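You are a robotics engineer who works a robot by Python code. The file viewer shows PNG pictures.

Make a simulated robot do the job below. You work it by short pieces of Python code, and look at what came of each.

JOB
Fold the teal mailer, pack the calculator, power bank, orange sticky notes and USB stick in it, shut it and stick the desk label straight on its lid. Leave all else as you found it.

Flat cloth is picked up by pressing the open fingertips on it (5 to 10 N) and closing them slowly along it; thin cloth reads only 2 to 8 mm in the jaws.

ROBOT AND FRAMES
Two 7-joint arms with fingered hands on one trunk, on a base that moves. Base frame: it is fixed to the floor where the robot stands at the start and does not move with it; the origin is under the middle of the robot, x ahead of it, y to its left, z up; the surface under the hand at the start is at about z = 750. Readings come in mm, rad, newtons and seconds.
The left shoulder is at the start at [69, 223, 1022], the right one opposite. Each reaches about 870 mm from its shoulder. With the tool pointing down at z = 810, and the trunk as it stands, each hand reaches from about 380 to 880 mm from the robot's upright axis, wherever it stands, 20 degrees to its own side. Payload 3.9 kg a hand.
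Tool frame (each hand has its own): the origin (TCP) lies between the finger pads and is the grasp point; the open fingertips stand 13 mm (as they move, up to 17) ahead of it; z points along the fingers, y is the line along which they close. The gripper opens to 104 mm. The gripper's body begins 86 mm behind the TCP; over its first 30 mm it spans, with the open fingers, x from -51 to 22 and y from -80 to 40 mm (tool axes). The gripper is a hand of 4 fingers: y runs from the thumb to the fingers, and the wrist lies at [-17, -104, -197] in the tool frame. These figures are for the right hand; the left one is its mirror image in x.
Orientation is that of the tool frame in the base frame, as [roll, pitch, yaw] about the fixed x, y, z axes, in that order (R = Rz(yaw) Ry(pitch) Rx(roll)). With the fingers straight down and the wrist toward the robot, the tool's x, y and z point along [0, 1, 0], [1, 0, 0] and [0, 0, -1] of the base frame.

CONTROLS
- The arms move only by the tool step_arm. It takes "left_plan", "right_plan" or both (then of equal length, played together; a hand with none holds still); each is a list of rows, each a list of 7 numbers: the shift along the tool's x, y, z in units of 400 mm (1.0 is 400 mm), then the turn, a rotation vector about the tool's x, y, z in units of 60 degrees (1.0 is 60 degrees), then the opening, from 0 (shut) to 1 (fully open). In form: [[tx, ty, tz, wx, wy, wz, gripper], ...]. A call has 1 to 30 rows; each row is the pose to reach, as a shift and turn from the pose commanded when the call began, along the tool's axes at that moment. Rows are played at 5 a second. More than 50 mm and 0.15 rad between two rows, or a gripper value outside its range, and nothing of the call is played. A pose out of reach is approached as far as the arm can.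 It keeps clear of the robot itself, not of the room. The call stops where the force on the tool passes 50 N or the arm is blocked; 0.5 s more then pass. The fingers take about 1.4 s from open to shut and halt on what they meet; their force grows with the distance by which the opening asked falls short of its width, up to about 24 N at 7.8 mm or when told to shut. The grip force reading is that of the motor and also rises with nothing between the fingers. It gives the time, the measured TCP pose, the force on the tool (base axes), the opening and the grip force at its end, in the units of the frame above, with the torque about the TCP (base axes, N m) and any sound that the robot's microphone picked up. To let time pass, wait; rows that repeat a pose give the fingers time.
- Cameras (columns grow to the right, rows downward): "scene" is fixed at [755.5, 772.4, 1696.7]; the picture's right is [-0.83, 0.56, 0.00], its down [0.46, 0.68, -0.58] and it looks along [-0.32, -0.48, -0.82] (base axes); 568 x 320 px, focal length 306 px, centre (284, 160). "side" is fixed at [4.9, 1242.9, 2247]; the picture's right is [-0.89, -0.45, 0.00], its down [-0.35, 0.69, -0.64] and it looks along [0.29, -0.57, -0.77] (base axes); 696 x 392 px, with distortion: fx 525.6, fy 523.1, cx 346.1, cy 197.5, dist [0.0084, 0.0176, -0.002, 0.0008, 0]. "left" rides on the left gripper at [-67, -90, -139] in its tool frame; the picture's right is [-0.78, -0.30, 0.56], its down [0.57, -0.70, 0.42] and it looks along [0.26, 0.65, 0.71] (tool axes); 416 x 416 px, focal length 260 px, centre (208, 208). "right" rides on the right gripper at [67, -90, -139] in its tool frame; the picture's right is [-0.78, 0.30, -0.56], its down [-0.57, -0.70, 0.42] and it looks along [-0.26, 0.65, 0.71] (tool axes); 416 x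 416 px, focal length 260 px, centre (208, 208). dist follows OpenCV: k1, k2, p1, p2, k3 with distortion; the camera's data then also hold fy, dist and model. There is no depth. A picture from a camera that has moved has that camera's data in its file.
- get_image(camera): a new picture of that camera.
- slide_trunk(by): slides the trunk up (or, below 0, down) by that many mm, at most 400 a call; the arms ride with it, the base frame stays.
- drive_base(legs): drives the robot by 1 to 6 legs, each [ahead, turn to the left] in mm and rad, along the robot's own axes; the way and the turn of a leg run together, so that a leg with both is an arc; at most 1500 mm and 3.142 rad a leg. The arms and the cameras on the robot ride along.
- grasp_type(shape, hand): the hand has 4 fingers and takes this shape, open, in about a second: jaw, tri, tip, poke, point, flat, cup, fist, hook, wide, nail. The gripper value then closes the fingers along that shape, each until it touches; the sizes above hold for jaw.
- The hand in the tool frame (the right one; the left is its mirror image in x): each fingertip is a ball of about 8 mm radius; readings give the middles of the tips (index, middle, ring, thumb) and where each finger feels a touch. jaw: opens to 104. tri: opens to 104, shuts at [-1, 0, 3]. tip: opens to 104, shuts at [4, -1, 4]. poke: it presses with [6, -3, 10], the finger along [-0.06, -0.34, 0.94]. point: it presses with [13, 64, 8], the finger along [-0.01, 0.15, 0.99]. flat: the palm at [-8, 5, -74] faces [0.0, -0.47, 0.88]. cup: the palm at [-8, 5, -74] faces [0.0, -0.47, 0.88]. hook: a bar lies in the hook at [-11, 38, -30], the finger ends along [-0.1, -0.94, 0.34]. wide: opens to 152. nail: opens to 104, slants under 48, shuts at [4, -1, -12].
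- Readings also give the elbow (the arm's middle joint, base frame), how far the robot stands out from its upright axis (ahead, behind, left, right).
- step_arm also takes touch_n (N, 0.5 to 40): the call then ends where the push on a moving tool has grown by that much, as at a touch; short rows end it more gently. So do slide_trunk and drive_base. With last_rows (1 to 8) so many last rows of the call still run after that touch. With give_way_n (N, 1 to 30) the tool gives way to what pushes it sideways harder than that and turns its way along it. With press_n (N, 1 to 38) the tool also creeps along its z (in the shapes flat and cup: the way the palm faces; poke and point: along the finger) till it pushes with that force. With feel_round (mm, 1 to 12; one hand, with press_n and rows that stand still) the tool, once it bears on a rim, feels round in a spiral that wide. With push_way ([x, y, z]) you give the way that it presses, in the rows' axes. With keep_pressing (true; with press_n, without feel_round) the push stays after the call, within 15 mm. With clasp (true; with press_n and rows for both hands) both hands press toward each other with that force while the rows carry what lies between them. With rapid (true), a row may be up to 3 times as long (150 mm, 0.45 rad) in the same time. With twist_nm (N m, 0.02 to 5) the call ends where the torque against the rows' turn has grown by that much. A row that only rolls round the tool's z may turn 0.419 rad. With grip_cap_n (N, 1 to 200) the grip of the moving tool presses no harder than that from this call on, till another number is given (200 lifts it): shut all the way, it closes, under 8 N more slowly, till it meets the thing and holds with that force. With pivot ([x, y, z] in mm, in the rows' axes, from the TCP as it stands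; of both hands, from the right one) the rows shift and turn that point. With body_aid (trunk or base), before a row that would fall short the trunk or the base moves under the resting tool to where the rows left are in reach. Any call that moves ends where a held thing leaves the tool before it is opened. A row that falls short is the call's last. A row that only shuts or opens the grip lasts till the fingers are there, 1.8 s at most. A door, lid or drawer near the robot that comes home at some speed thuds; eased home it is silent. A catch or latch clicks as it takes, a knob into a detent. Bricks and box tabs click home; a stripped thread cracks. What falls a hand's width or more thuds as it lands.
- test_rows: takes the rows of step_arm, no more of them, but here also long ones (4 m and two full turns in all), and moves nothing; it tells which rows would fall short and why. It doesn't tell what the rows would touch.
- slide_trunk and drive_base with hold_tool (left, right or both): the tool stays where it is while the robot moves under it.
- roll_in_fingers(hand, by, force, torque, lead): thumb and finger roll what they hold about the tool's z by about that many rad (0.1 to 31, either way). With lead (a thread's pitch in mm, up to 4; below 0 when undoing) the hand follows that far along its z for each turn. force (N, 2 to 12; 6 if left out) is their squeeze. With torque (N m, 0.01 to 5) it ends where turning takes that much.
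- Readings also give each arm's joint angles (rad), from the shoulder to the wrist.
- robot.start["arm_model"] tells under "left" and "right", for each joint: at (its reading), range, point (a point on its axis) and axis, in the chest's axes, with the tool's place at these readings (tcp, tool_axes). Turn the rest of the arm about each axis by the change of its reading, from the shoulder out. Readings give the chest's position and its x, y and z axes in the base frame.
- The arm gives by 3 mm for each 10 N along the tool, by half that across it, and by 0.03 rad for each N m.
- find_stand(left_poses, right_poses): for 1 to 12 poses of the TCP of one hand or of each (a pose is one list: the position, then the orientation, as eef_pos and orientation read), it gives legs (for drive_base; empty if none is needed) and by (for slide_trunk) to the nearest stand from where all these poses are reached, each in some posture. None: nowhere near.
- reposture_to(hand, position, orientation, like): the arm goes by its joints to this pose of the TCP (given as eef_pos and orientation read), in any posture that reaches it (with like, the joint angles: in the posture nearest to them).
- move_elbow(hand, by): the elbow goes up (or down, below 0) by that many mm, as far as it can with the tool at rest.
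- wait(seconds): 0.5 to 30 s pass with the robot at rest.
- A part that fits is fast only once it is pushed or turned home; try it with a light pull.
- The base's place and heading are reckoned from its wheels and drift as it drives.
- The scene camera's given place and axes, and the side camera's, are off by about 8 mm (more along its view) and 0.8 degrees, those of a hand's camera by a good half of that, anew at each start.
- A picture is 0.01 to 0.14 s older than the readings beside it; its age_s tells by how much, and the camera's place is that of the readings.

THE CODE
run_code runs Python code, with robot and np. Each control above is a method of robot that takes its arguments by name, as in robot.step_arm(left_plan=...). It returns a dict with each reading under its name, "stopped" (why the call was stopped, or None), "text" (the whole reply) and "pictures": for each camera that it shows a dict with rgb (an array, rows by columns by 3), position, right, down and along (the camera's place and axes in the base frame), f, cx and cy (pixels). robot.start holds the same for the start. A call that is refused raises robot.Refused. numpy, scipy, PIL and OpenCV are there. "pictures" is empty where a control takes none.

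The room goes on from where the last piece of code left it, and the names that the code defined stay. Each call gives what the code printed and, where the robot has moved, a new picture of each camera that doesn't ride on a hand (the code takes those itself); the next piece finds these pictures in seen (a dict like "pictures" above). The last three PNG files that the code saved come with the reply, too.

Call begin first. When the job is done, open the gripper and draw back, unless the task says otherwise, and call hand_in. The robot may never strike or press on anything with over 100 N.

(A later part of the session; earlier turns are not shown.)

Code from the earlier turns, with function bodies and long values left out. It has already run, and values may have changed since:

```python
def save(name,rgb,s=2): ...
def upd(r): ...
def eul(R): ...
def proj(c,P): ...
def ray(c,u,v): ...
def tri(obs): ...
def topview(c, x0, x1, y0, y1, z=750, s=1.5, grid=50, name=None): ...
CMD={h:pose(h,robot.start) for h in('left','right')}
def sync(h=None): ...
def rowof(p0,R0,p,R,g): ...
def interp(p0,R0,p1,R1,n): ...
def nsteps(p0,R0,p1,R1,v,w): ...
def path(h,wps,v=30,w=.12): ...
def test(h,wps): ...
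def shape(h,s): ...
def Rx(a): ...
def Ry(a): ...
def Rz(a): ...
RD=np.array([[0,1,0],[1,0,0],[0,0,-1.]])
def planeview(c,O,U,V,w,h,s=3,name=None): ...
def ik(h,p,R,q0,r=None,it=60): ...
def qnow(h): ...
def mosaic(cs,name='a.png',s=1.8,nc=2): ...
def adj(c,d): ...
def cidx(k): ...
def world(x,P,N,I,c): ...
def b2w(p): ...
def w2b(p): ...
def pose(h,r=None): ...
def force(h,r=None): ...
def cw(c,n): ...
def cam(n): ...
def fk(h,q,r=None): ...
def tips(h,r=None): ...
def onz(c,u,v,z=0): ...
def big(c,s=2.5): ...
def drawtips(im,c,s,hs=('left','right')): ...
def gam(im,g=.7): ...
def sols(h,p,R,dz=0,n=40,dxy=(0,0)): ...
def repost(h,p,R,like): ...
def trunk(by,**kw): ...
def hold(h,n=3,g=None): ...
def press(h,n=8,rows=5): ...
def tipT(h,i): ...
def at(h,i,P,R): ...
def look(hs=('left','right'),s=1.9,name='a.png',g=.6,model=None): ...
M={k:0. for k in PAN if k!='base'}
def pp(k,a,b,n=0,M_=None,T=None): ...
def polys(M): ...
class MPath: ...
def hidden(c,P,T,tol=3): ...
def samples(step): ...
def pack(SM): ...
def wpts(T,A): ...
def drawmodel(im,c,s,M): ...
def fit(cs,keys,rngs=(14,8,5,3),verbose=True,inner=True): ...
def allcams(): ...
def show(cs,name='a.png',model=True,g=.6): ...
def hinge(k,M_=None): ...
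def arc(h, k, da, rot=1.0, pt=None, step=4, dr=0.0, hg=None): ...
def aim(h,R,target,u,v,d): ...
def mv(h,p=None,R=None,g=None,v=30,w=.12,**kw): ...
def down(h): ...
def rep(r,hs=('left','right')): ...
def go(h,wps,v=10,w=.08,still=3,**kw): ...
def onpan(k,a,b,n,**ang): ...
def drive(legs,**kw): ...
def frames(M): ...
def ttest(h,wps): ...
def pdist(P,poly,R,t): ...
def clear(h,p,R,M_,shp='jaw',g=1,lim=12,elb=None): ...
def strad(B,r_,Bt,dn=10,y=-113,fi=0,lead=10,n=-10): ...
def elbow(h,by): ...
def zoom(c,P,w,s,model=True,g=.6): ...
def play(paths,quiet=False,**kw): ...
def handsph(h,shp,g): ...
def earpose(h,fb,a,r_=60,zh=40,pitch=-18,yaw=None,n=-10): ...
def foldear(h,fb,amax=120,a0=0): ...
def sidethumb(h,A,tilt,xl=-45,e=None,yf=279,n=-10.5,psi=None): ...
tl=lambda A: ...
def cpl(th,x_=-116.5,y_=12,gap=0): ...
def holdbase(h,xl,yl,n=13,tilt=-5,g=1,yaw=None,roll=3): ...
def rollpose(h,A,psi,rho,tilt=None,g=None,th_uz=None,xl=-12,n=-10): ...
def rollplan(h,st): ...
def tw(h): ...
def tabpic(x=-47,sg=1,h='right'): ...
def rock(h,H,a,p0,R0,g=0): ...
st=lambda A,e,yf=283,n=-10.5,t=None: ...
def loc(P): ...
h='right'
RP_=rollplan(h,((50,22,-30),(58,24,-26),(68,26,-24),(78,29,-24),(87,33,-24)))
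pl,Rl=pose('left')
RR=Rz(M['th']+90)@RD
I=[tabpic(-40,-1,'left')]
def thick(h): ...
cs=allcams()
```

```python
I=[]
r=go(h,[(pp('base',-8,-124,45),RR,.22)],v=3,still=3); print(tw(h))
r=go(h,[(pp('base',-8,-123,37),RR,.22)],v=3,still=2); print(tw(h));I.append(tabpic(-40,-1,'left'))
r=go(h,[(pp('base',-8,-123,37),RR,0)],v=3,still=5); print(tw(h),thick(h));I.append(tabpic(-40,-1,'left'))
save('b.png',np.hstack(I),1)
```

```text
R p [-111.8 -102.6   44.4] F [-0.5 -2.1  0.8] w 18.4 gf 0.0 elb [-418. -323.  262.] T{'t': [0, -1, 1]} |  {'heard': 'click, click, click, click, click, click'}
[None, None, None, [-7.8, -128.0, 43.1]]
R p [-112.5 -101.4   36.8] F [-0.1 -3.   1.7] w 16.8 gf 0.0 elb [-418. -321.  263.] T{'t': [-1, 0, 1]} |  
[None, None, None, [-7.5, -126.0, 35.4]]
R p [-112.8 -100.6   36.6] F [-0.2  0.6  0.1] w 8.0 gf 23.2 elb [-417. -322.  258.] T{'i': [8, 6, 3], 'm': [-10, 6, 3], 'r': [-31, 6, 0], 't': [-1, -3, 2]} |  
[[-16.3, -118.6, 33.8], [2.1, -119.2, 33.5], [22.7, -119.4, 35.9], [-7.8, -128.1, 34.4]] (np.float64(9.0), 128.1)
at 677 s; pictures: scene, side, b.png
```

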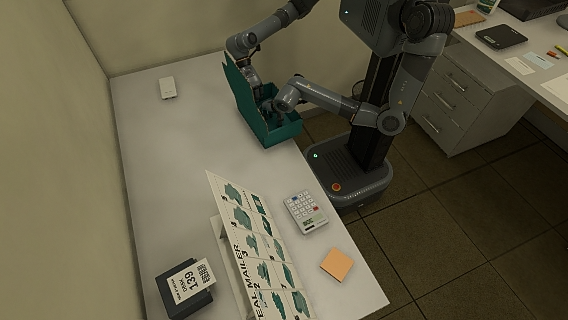

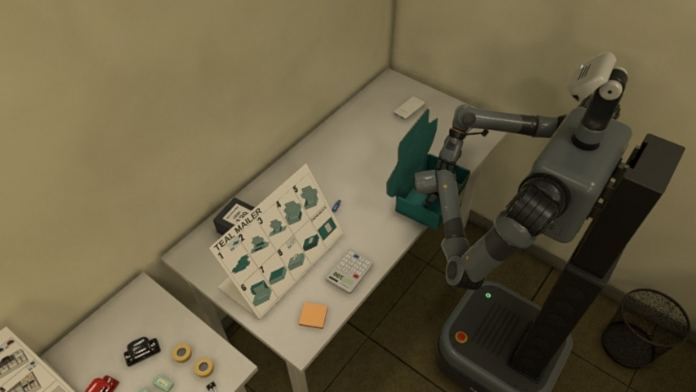

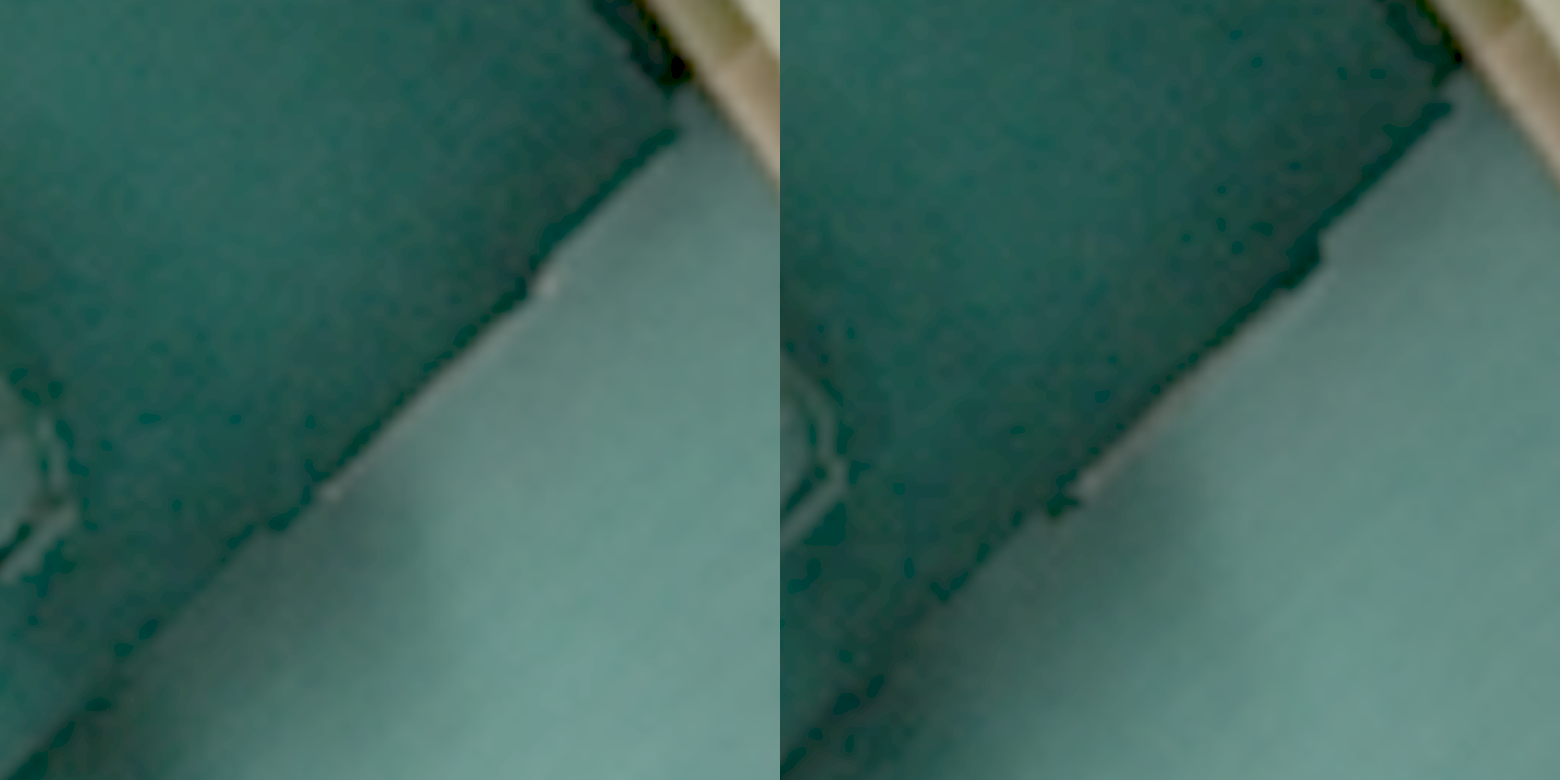

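```python
M.update(oR=90,sR=90,iR=90,eFR=90,eBR=90)
r=play({h:hold(h,3,g=.45)}); sync(h); p,R=CMD[h]
go(h,[(p+[0,0,85],R,.45),(p+[-5,-50,120],R,.45)],v=15)
p,R=pose('left');sync('left')
mv('left',p+[0,0,12],v=6,quiet=True);sync('left')
RL=Rz(M['th']-90)@RD
go('left',[(pp('base',-10,0,26),RL,.5),(pp('base',-12,0,120),RL,.5)],v=10)
cs=allcams(); fit(cs,['x','y','th','F','B','lid'],[4,6,3,3,4,4]); fit(cs,['iL','oL'],[20,6]); show(cs)
```

```text
R p [-112.5 -101.1   36.2] F [-0.2  0.7  0.1] w 46.2 gf 0.1 elb [-417. -322.  258.]  |  
R p [-118.8 -152.5  157.2] F [-0.2 -0.1 -0.2] w 46.2 gf 0.1 elb [-421. -364.  295.]  |  
!! left off by [-1.   1.3 -6. ]
L p [-128.2   22.8  120.9] F [ 0.2 -0.2  0.3] w 52.1 gf 0.0 elb [-369.  359.  234.]  |  
x=-114.9±0.2 y=24.5±0.2 th=4.9±0.1 F=87.6±0.4 B=86.1±0.4 lid=0.2±0.5 n [46, 48, 178, 132] med 0.3
iL=75.1±12.0 oL=85.4±0.5 n [56, 60, 178, 124] med 0.37
at 686 s; pictures: scene, side, a.png
```

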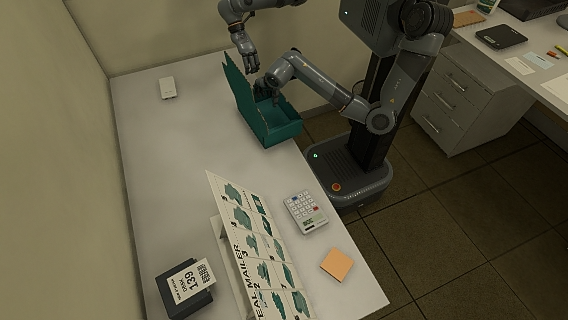

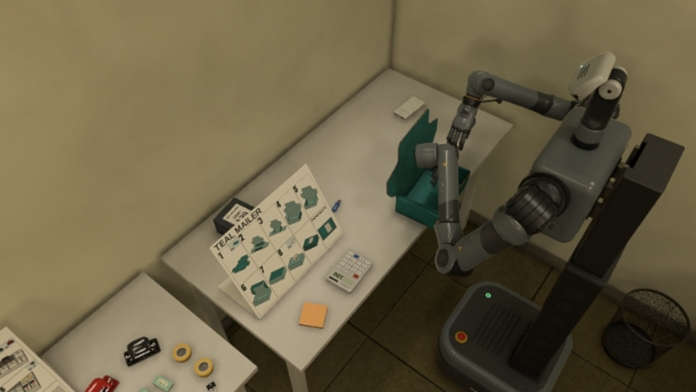

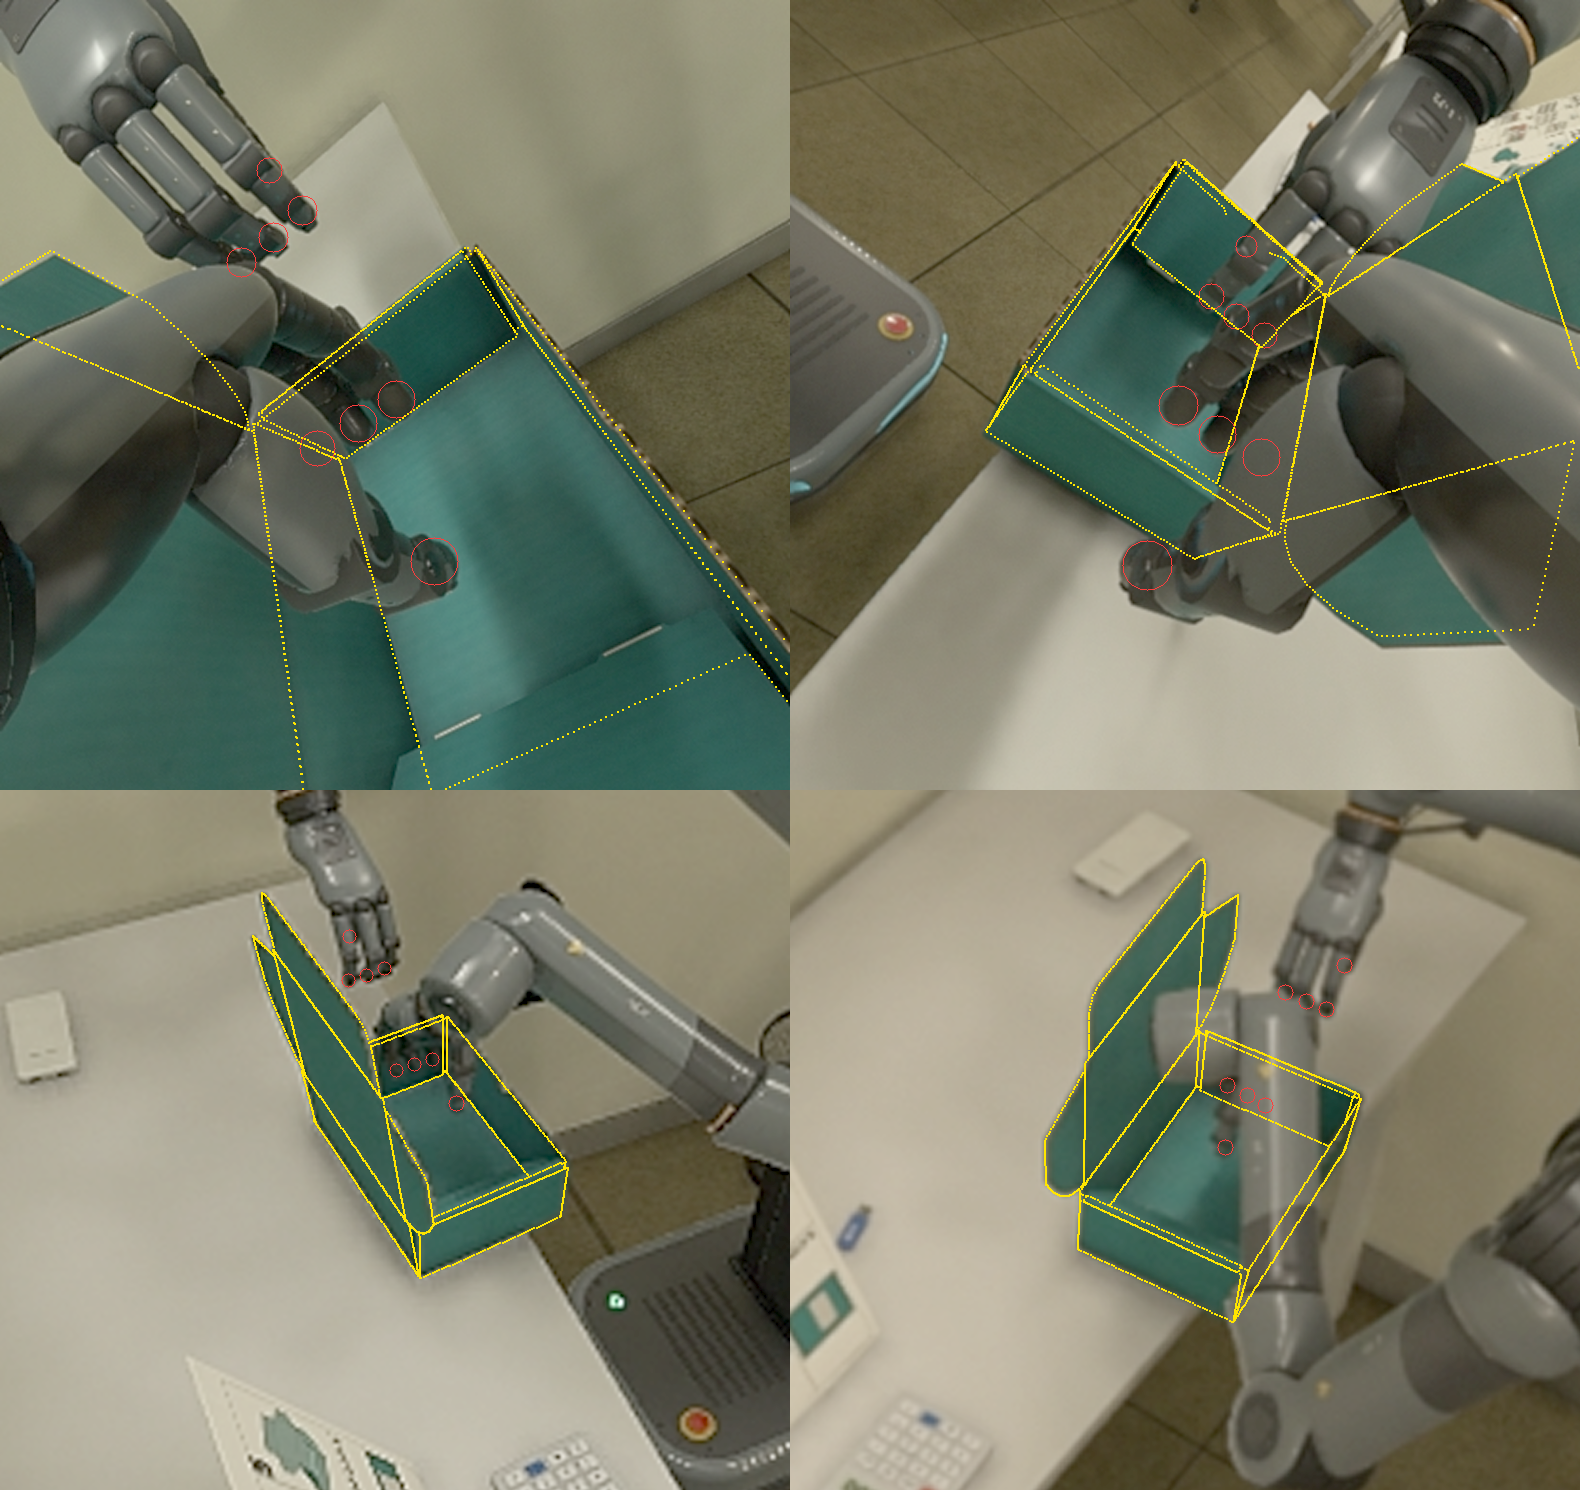

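```python
h='left';M.update(oL=86,sL=68,iL=68)
RP_=[rollpose(h,88,114,60,th_uz=(143,48)),rollpose(h,88,126,58,th_uz=(140,45)),rollpose(h,90,138,56,th_uz=(139,43)),rollpose(h,90,150,52,th_uz=(139,42))]
p0,R0,g0,_=RP_[0]
print(p0,g0,clear(h,p0,R0,M,'jaw',g0))
go(h,[(p0+[0,0,75],R0,g0)],v=20)
RR=Rz(M['th']+90)@RD
go('right',[(pp('base',-12,-42,150),RR,.6),(pp('base',-10,-42,50),RR,.6)],v=20)
holdbase('right',-10,-42,g=.6)
go(h,[(p0,R0,g0)],v=12)
for w in RP_[1:]: play({h:[w[:3]]*2})
RL=Rz(M['th']-90)@RD
r=go(h,[(pp('base',-8,114,42),RL,.3)],v=4,still=2); print(tw(h))
r=go(h,[(pp('base',-8,120,42),RL,.2)],v=4,still=2); print(tw(h))
r=go(h,[(pp('base',-8,124,43),RL,0)],v=4,still=5); print(tw(h),thick(h))
save('b.png',tabpic(-40,1,'right'),1)
```

```text
[-135.78  127.52   63.97] 0.6462627936130076 eFL:ttip=10 oL:ttip=3
L p [-136.2  127.   138.2] F [-0.2  0.1  0.4] w 65.9 gf 0.1 elb [-453.  425.  232.]  |  
R p [-119.9  -17.8   52.9] F [ 0.2 -0.   0.2] w 59.5 gf 0.0 elb [-397. -300.  253.]  |  
R p [-120.9  -17.9   18.5] F [-1.6 -1.5 11.3] w 64.2 gf 0.1 elb [-415. -296.  247.] T{'i': [15, 42, 12]} |  
L p [-133.7  127.8   64.4] F [-0.2 -0.1 -0.1] w 66.0 gf 0.0 elb [-462.  417.  223.]  |  
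L p [-135.3  127.9   56.4] F [-0.1 -0.2 -0.4] w 56.2 gf 0.0 elb [-454.  413.  229.]  |  
L p [-134.3  129.8   50.7] F [0.3 0.8 0. ] w 47.7 gf 0.0 elb [-444.  415.  227.]  |  
L p [-134.8  135.8   46.7] F [ 0.2 -1.  -0.7] w 36.9 gf 0.0 elb [-439.  413.  231.] T{'i': [-9, 21, 8]} |  
L p [-131.1  138.5   44.3] F [-1.2  1.6  0.1] w 26.3 gf 3.9 elb [-432.  417.  233.] T{'i': [-9, 13, 5], 't': [0, -11, 2]} |  
[[-15.3, 102.2, 39.7], None, None, [-6.6, 125.8, 42.5]]
L p [-131.2  142.9   43.6] F [-0.1 -1.1 -0. ] w 19.6 gf 0.0 elb [-435.  417.  234.] T{'m': [11, 12, 5]} | STOP stopped in row 4 (left hand): the held thing left the tool; the commanded pose is now the  
[None, [4.5, 107.4, 38.7], None, None]
L p [-133.5  148.5   43.2] F [0.8 0.8 0.2] w 11.7 gf 24.0 elb [-432.  420.  232.] T{'i': [-8, 6, 3], 'm': [11, 6, 2], 'r': [30, 6, 0], 't': [0, -3, 1]} |  
[[-16.5, 119.4, 40.2], [3.0, 118.8, 41.2], [21.7, 118.6, 42.9], [-8.4, 128.1, 42.2]] (np.float64(9.2), 128.1)
at 707 s; pictures: scene, side, b.png
```

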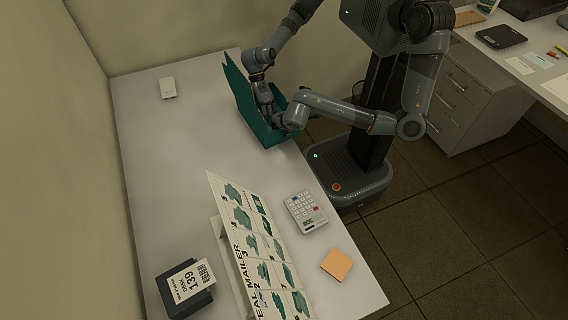

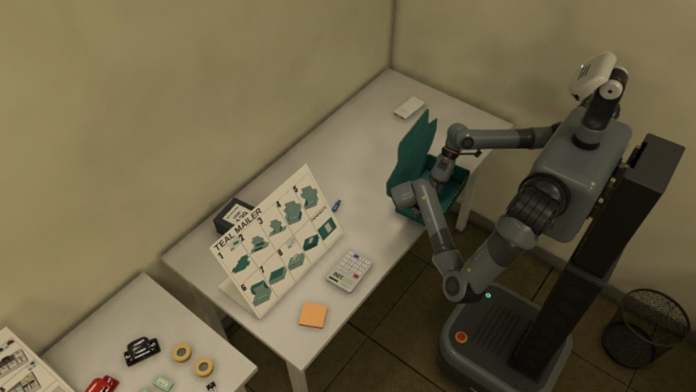

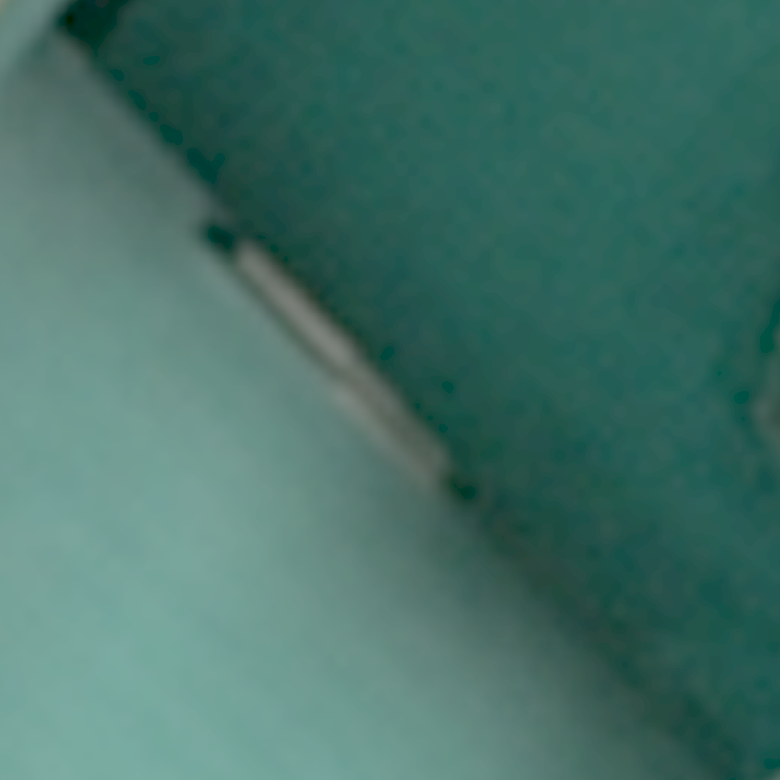

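```python
sync(h);p,R=CMD[h];I=[]
uy=Rz(M['th'])@np.array([0,1.,0])
r=go(h,[(p-uy*3+[0,0,-5],R,0)],v=1.5,still=3); print(tw(h),thick(h));I.append(tabpic(-40,1,'right'))
if 'heard' not in r:
    r=go(h,[(p-uy*6+[0,0,-6],R,.15)],v=1.5,still=3); print(tw(h),thick(h))
I.append(tabpic(-40,1,'right'))
save('b.png',np.hstack(I),1)
```

```text
L p [-131.9  145.5   41.4] F [-1.1  7.3  5.8] w 11.3 gf 24.0 elb [-432.  421.  233.] T{'i': [-8, 5, 3], 'm': [11, 5, 2], 'r': [29, 5, -1], 't': [0, -4, 0]} |  
[[-14.5, 117.1, 38.7], [4.3, 116.7, 39.7], [22.7, 117.2, 42.7], [-7.0, 125.6, 41.1]] (np.float64(8.6), 125.6)
L p [-133.5  142.1   40. ] F [-0.4  3.9  2.8] w 16.7 gf 0.0 elb [-433.  417.  231.] T{'i': [-8, 6, 4], 'm': [10, 5, 3], 't': [1, -10, 1]} |  
[[-16.1, 112.6, 36.1], [2.0, 113.5, 36.8], None, [-7.6, 128.3, 38.7]] (np.float64(15.3), 128.3)
at 710 s; pictures: scene, side, b.png
```

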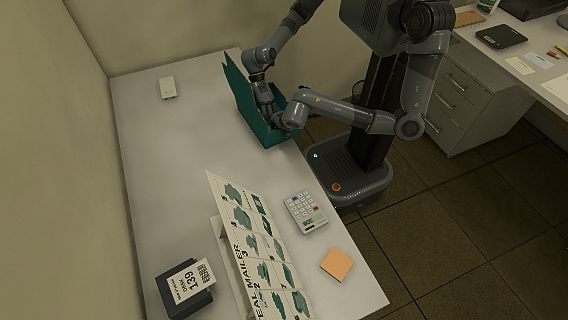

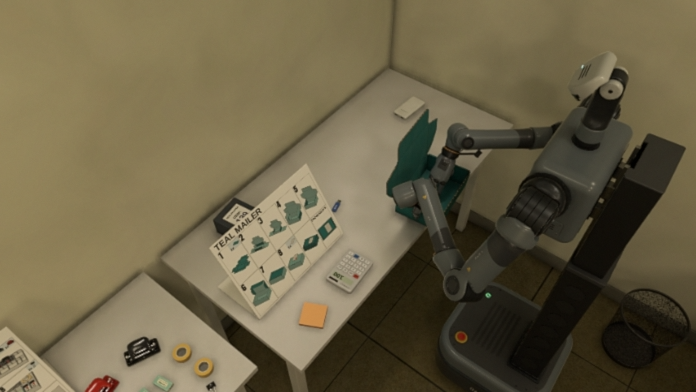

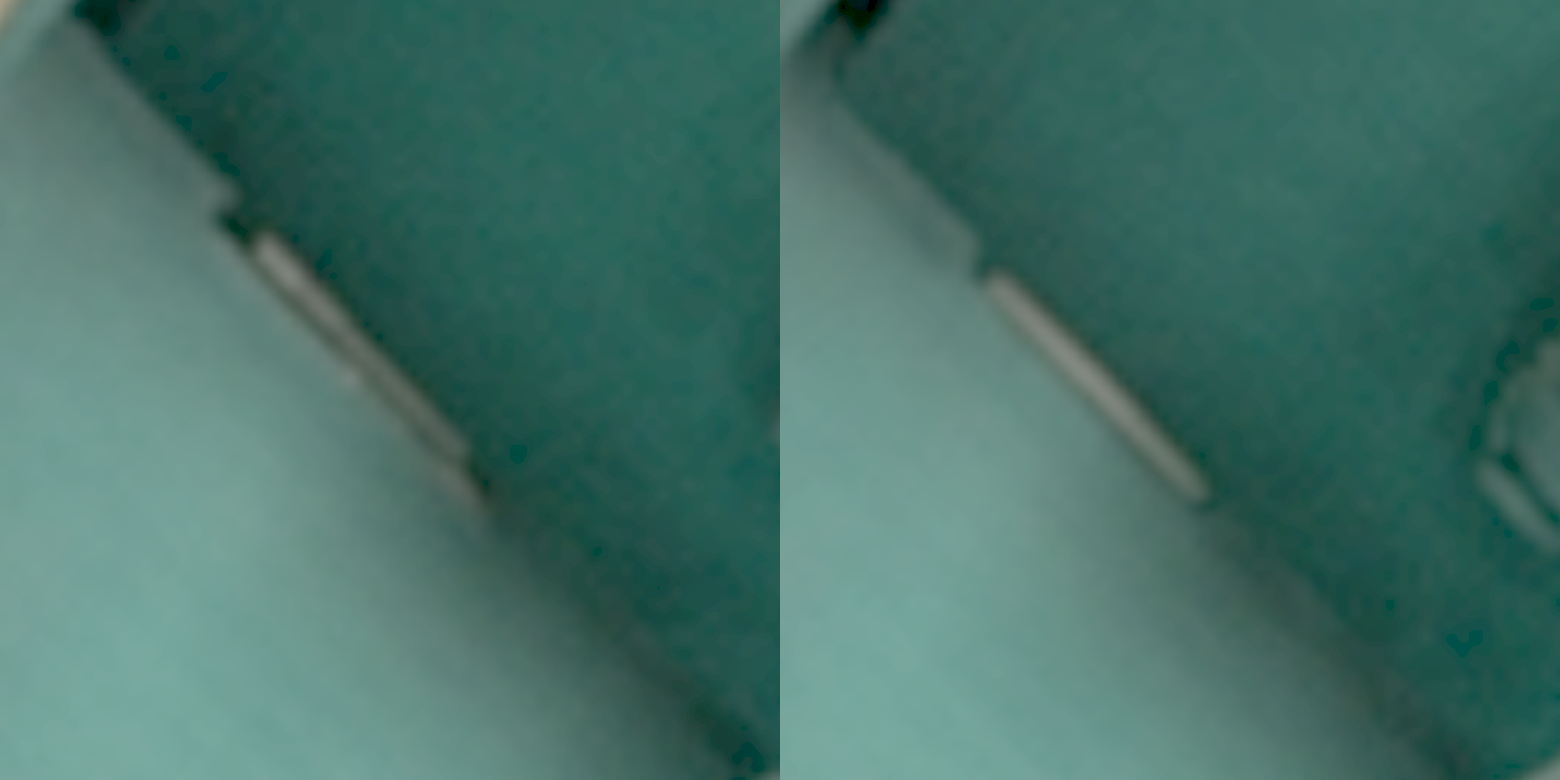

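```python
sync(h);I=[]
r=go(h,[(pp('base',-8,123,42),RL,.1)],v=3,still=2)
r=play({h:hold(h,6,g=0)},grip_cap_n=200); print(tw(h),thick(h))
r=play({h:hold(h,4,g=0)},grip_cap_n=9); print(tw(h),thick(h));I.append(tabpic(-40,1,'right'))
sync(h);p,R=CMD[h]
for z in (36,30,25,20):
    r=go(h,[(np.array([p[0],p[1],z]),R,0)],v=2,still=2,touch_n=14); print(tw(h),thick(h))
    if r['stopped'] or 'heard' in r or force(h)[2]>16: break
I.append(tabpic(-40,1,'right'))
save('b.png',np.hstack(I),1)
```

```text
L p [-132.9  145.7   42. ] F [-0.4  2.1 -2.7] w 10.7 gf 3.5 elb [-433.  419.  231.] T{'i': [-8, 4, 4], 'r': [29, 3, 0], 't': [0, -4, 2]} |  
L p [-132.8  145.7   42.2] F [-0.3  1.7 -1.6] w 8.6 gf 23.9 elb [-433.  419.  231.] T{'i': [-8, 4, 3], 'm': [11, 3, 3], 'r': [30, 5, 0], 't': [0, -6, 1]} |  
[[-15.3, 118.7, 39.3], [3.6, 119.0, 39.0], [22.4, 117.8, 41.9], [-8.0, 127.9, 41.2]] (np.float64(9.4), 127.9)
L p [-133.1  144.5   42.5] F [-0.5  1.5 -1.3] w 7.9 gf 9.4 elb [-432.  418.  232.] T{'i': [-8, 4, 3], 'm': [11, 5, 3], 'r': [30, 4, 0], 't': [0, -5, 2]} |  
[[-15.7, 116.9, 39.3], [3.5, 116.3, 39.7], [21.8, 117.6, 42.3], [-7.9, 125.8, 40.7]] (np.float64(8.9), 125.8)
L p [-132.8  144.8   39.5] F [-1.   1.5  8. ] w 9.3 gf 9.0 elb [-434.  418.  234.] T{'i': [-8, 4, 3], 'm': [12, 4, 3], 'r': [30, 4, 0], 't': [0, -6, 2]} |  
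[[-15.4, 117.1, 36.9], [4.0, 118.0, 36.4], [22.7, 117.7, 39.5], [-7.6, 127.9, 37.8]] (np.float64(10.3), 127.9)
L p [-132.7  144.5   34. ] F [-0.   2.   8.2] w 9.5 gf 9.3 elb [-431.  418.  233.] T{'i': [-8, 4, 3], 'm': [11, 4, 3], 'r': [30, 4, -1], 't': [1, -5, 1]} |  
[[-15.9, 117.4, 30.6], [3.6, 117.3, 31.2], [22.9, 117.0, 35.2], [-6.5, 126.3, 32.6]] (np.float64(9.1), 126.3)
L p [-132.7  144.5   28.6] F [0.2 2.3 7.9] w 9.6 gf 9.2 elb [-431.  418.  233.] T{'i': [-8, 4, 3], 'm': [11, 4, 4], 'r': [30, 4, 0], 't': [1, -6, 2]} |  
[[-15.6, 117.2, 25.4], [3.4, 117.6, 25.0], [23.0, 117.2, 28.4], [-6.6, 127.3, 26.7]] (np.float64(10.0), 127.3)
L p [-134.6  144.    23.6] F [-0.3  2.4  8. ] w 9.5 gf 9.1 elb [-437.  418.  232.] T{'i': [-8, 5, 3], 'm': [11, 4, 2], 'r': [30, 4, 0], 't': [0, -6, 2]} |  
[[-16.9, 115.8, 20.4], [1.9, 116.7, 21.5], [21.0, 116.4, 24.2], [-9.6, 126.4, 21.3]] (np.float64(10.1), 126.4)
at 720 s; pictures: scene, side, b.png
```

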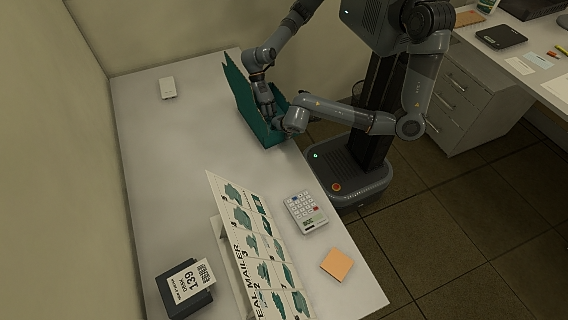

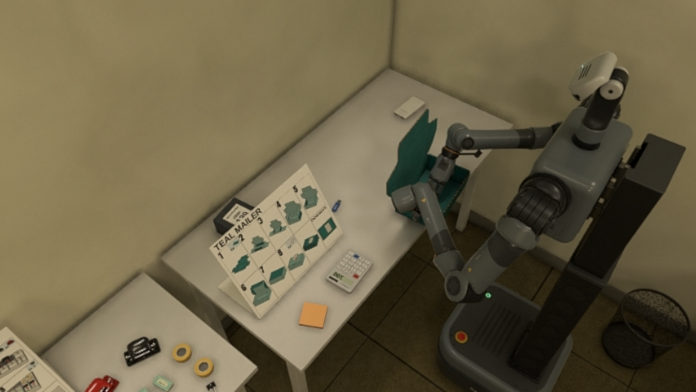

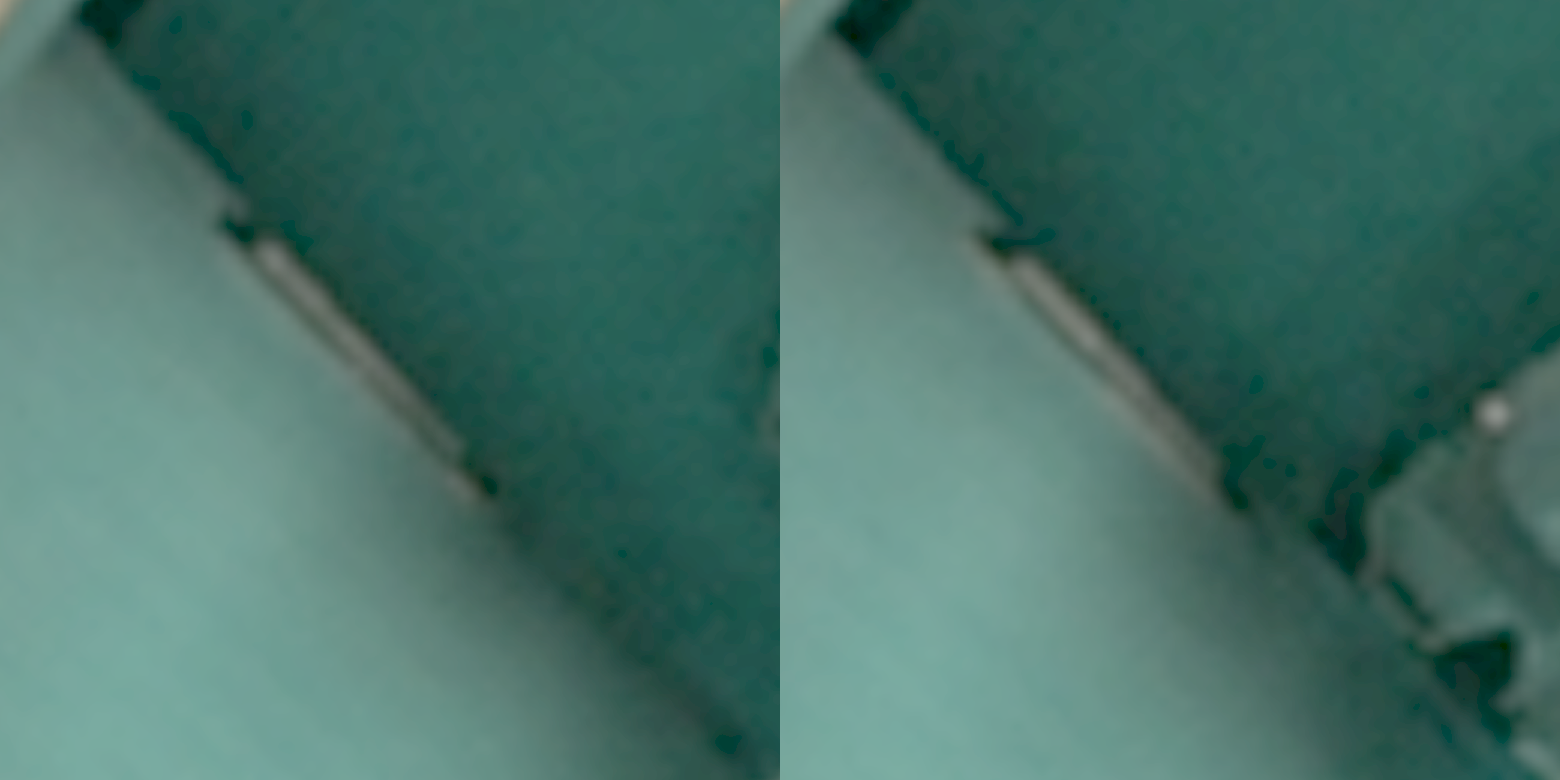

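```python
sync(h)
r=go(h,[(pp('base',-8,121,26),RL,.2)],v=3,still=2,grip_cap_n=200,quiet=True)
r=go(h,[(pp('base',14,121,38),RL,.2)],v=6,still=1,quiet=True)
r=go(h,[(pp('base',14,122.5,38),RL,0)],v=3,still=6); print(tw(h),thick(h))
r=play({h:hold(h,3,g=0)},grip_cap_n=8); print(tw(h),thick(h)); TWL=tw(h)
p,R=pose('right');sync('right')
mv('right',p+[0,0,14],v=6,quiet=True);sync('right')
go('right',[(pp('base',-15,-42,125),RR,.6)],v=20)
shape('right','point')
RP=Rz(M['th']+32)@RD
tipP=np.array([13,65,-1.])
top=lambda x,y,z:pp('base',x,y,z)-RP@tipP
print(ttest('right',[(top(-60,60,130),RP),(top(-58,120,110),RP),(top(-58,120,88),RP)]))
print(clear('right',top(-58,120,92),RP,M,'point',1))
go('right',[(top(-70,40,135),RP,None),(top(-58,119,112),RP,None)],v=15)
cs=allcams(); show(cs)
```

```text
!! left off by [ 1.   2.7 -4.4]
!! left off by [ 0.6  1.3 -5.1]
!! left off by [ 0.4  3.6 -5.8]
L p [-111.   151.4   33.7] F [-0.4  1.2 -0. ] w 8.7 gf 24.0 elb [-416.  412.  236.] T{'i': [-8, 7, 3], 'm': [12, 9, 3], 'r': [29, 7, 0], 't': [0, -2, 2]} |  
[[6.3, 118.9, 30.8], [26.9, 117.1, 30.6], [44.1, 118.5, 33.6], [14.4, 128.4, 31.9]] (np.float64(10.2), 128.4)
L p [-111.4  149.7   35.2] F [-0.   2.7 -0.1] w 10.2 gf 8.8 elb [-416.  412.  236.] T{'i': [-8, 7, 3], 'm': [11, 7, 3], 'r': [31, 6, 0], 't': [0, -3, 2]} |  
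[[5.9, 117.5, 32.2], [25.2, 117.2, 32.3], [44.9, 118.3, 35.0], [14.7, 127.7, 33.1]] (np.float64(10.0), 127.7)
!! right off by [-1.3 -0.  -7.2]
R p [-125.4  -19.5  126.5] F [ 0.  -0.2  0.4] w 64.1 gf 0.0 elb [-391. -315.  264.]  |  
every row is in reach
eFL:itip=4 oL:itip=6 sL:itip=-1 iL:itip=-1
R p [-224.8   88.4  112.1] F [-0.1  0.3  0.2] w 0.0 gf 0.0 elb [-539. -217.  204.]  |
at 736 s; pictures: scene, side, a.png
```

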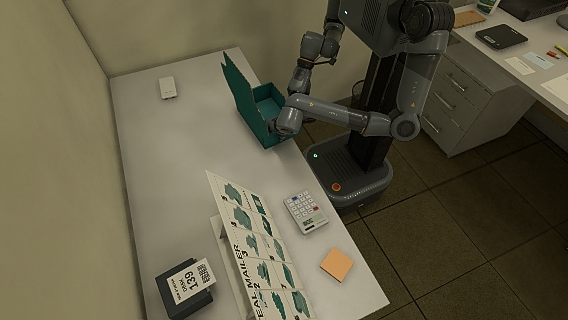

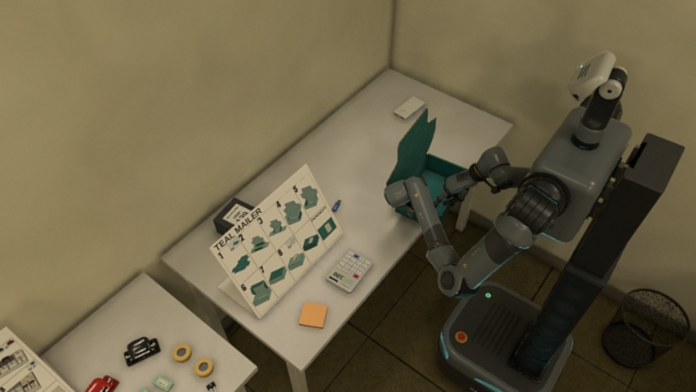

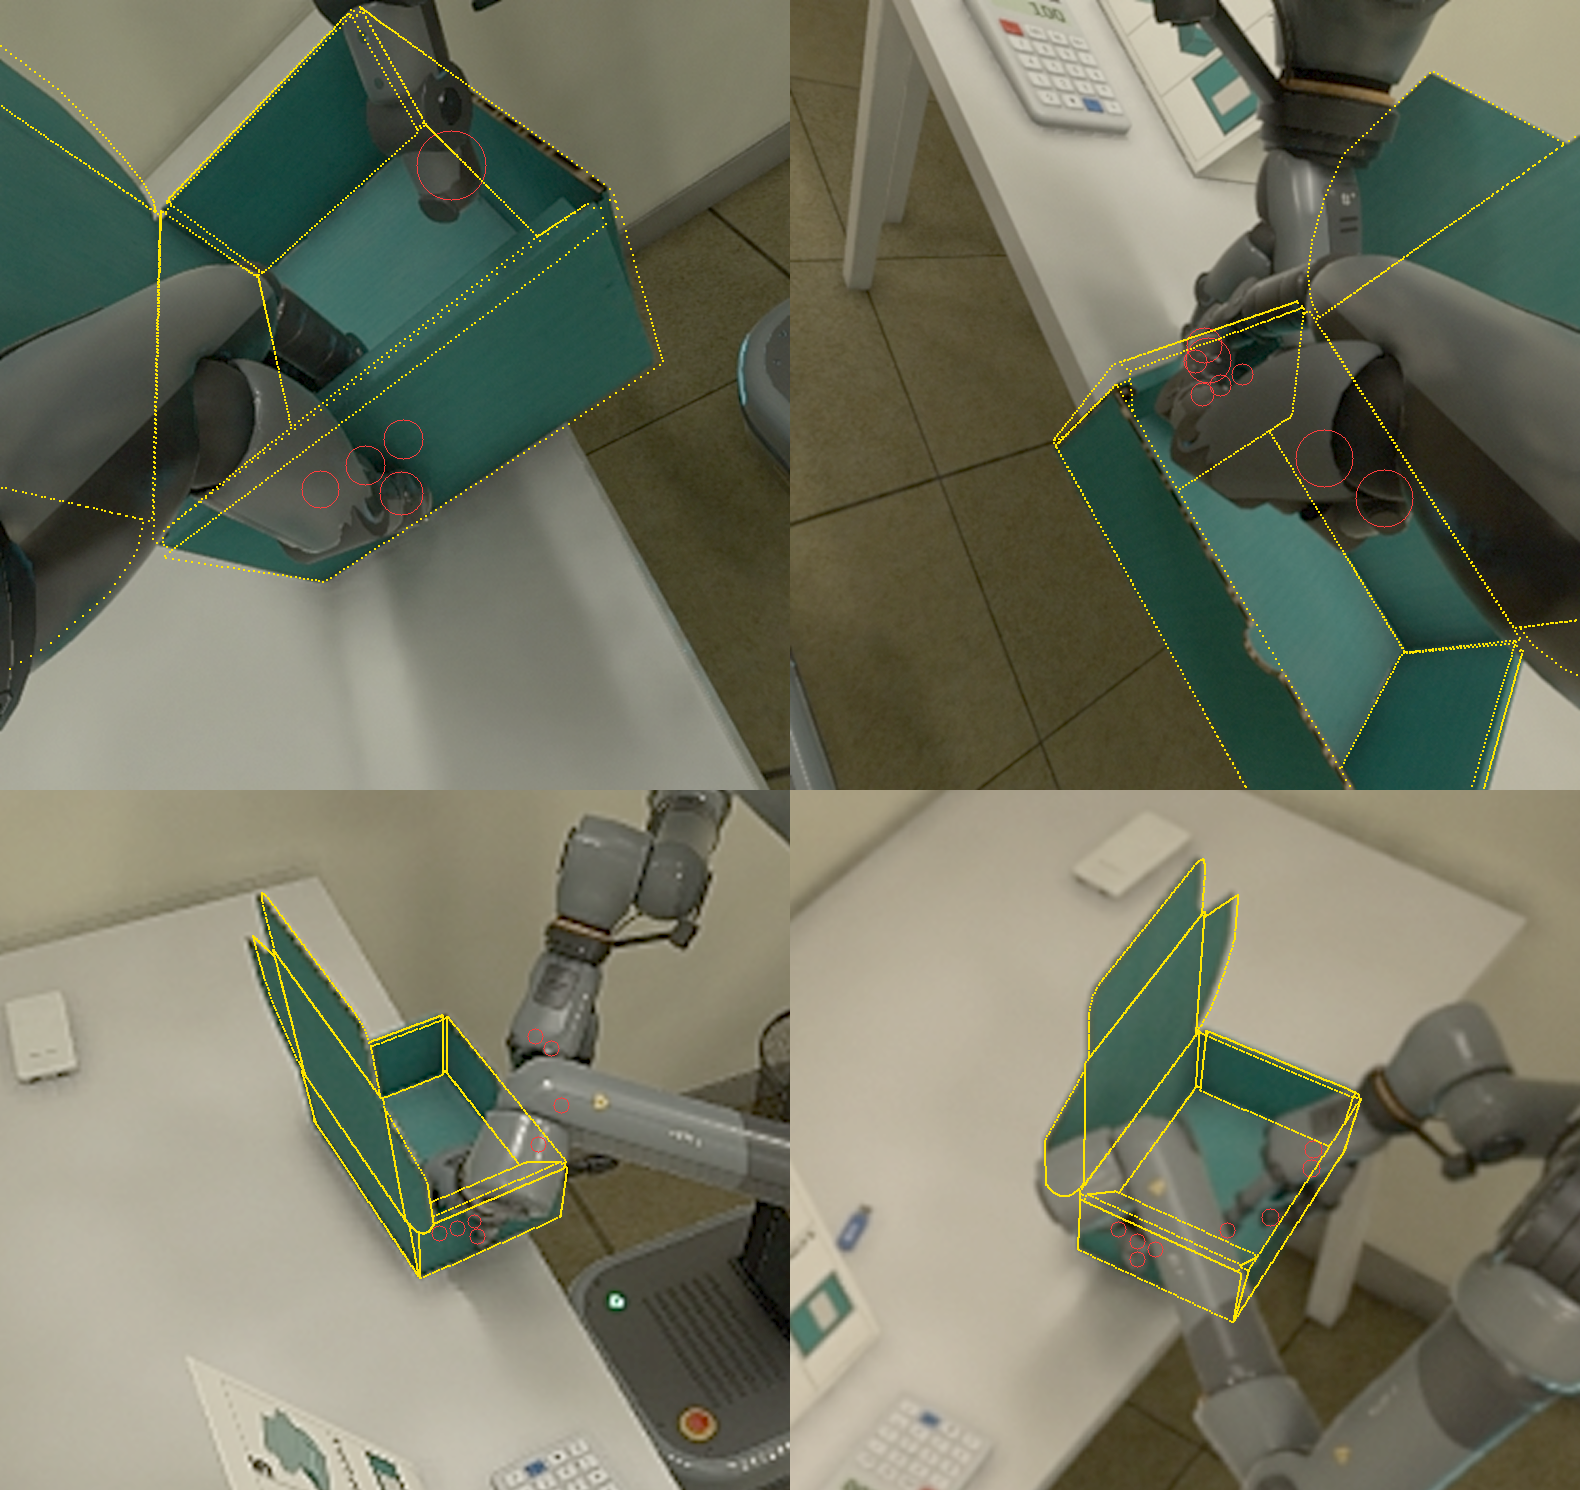

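```python
M.update(oL=90,sL=65,iL=115)
print(tips('right')[0],loc(tips('right')[0]))
go('right',[(top(-42,119.5,103),RP,None)],v=8)
r=go('right',[(top(-42,119.5,86),RP,None)],v=2,touch_n=3,still=0); print(tw('right'),loc(tips('right')[0]))
cs=allcams(); show(cs)
```

```text
[-181.91  136.05  111.96] [-57.23 116.88 111.96]
R p [-209.5   90.4  105.6] F [-0.   0.1 -0.4] w 0.0 gf 0.2 elb [-530. -212.  203.]  |  
R p [-209.2   91.5   92.7] F [ 0.9 -0.7  1.2] w 0.0 gf 0.1 elb [-532. -216.  203.] T{'i': [12, 63, 6]} | STOP stopped in row 9 (right hand): the force on the tool changed by as much as was asked; the  
[[-40.7, 118.4, 87.1], None, None, None] [-41.64 118.89  92.76]
at 739 s; pictures: scene, side, a.png
```

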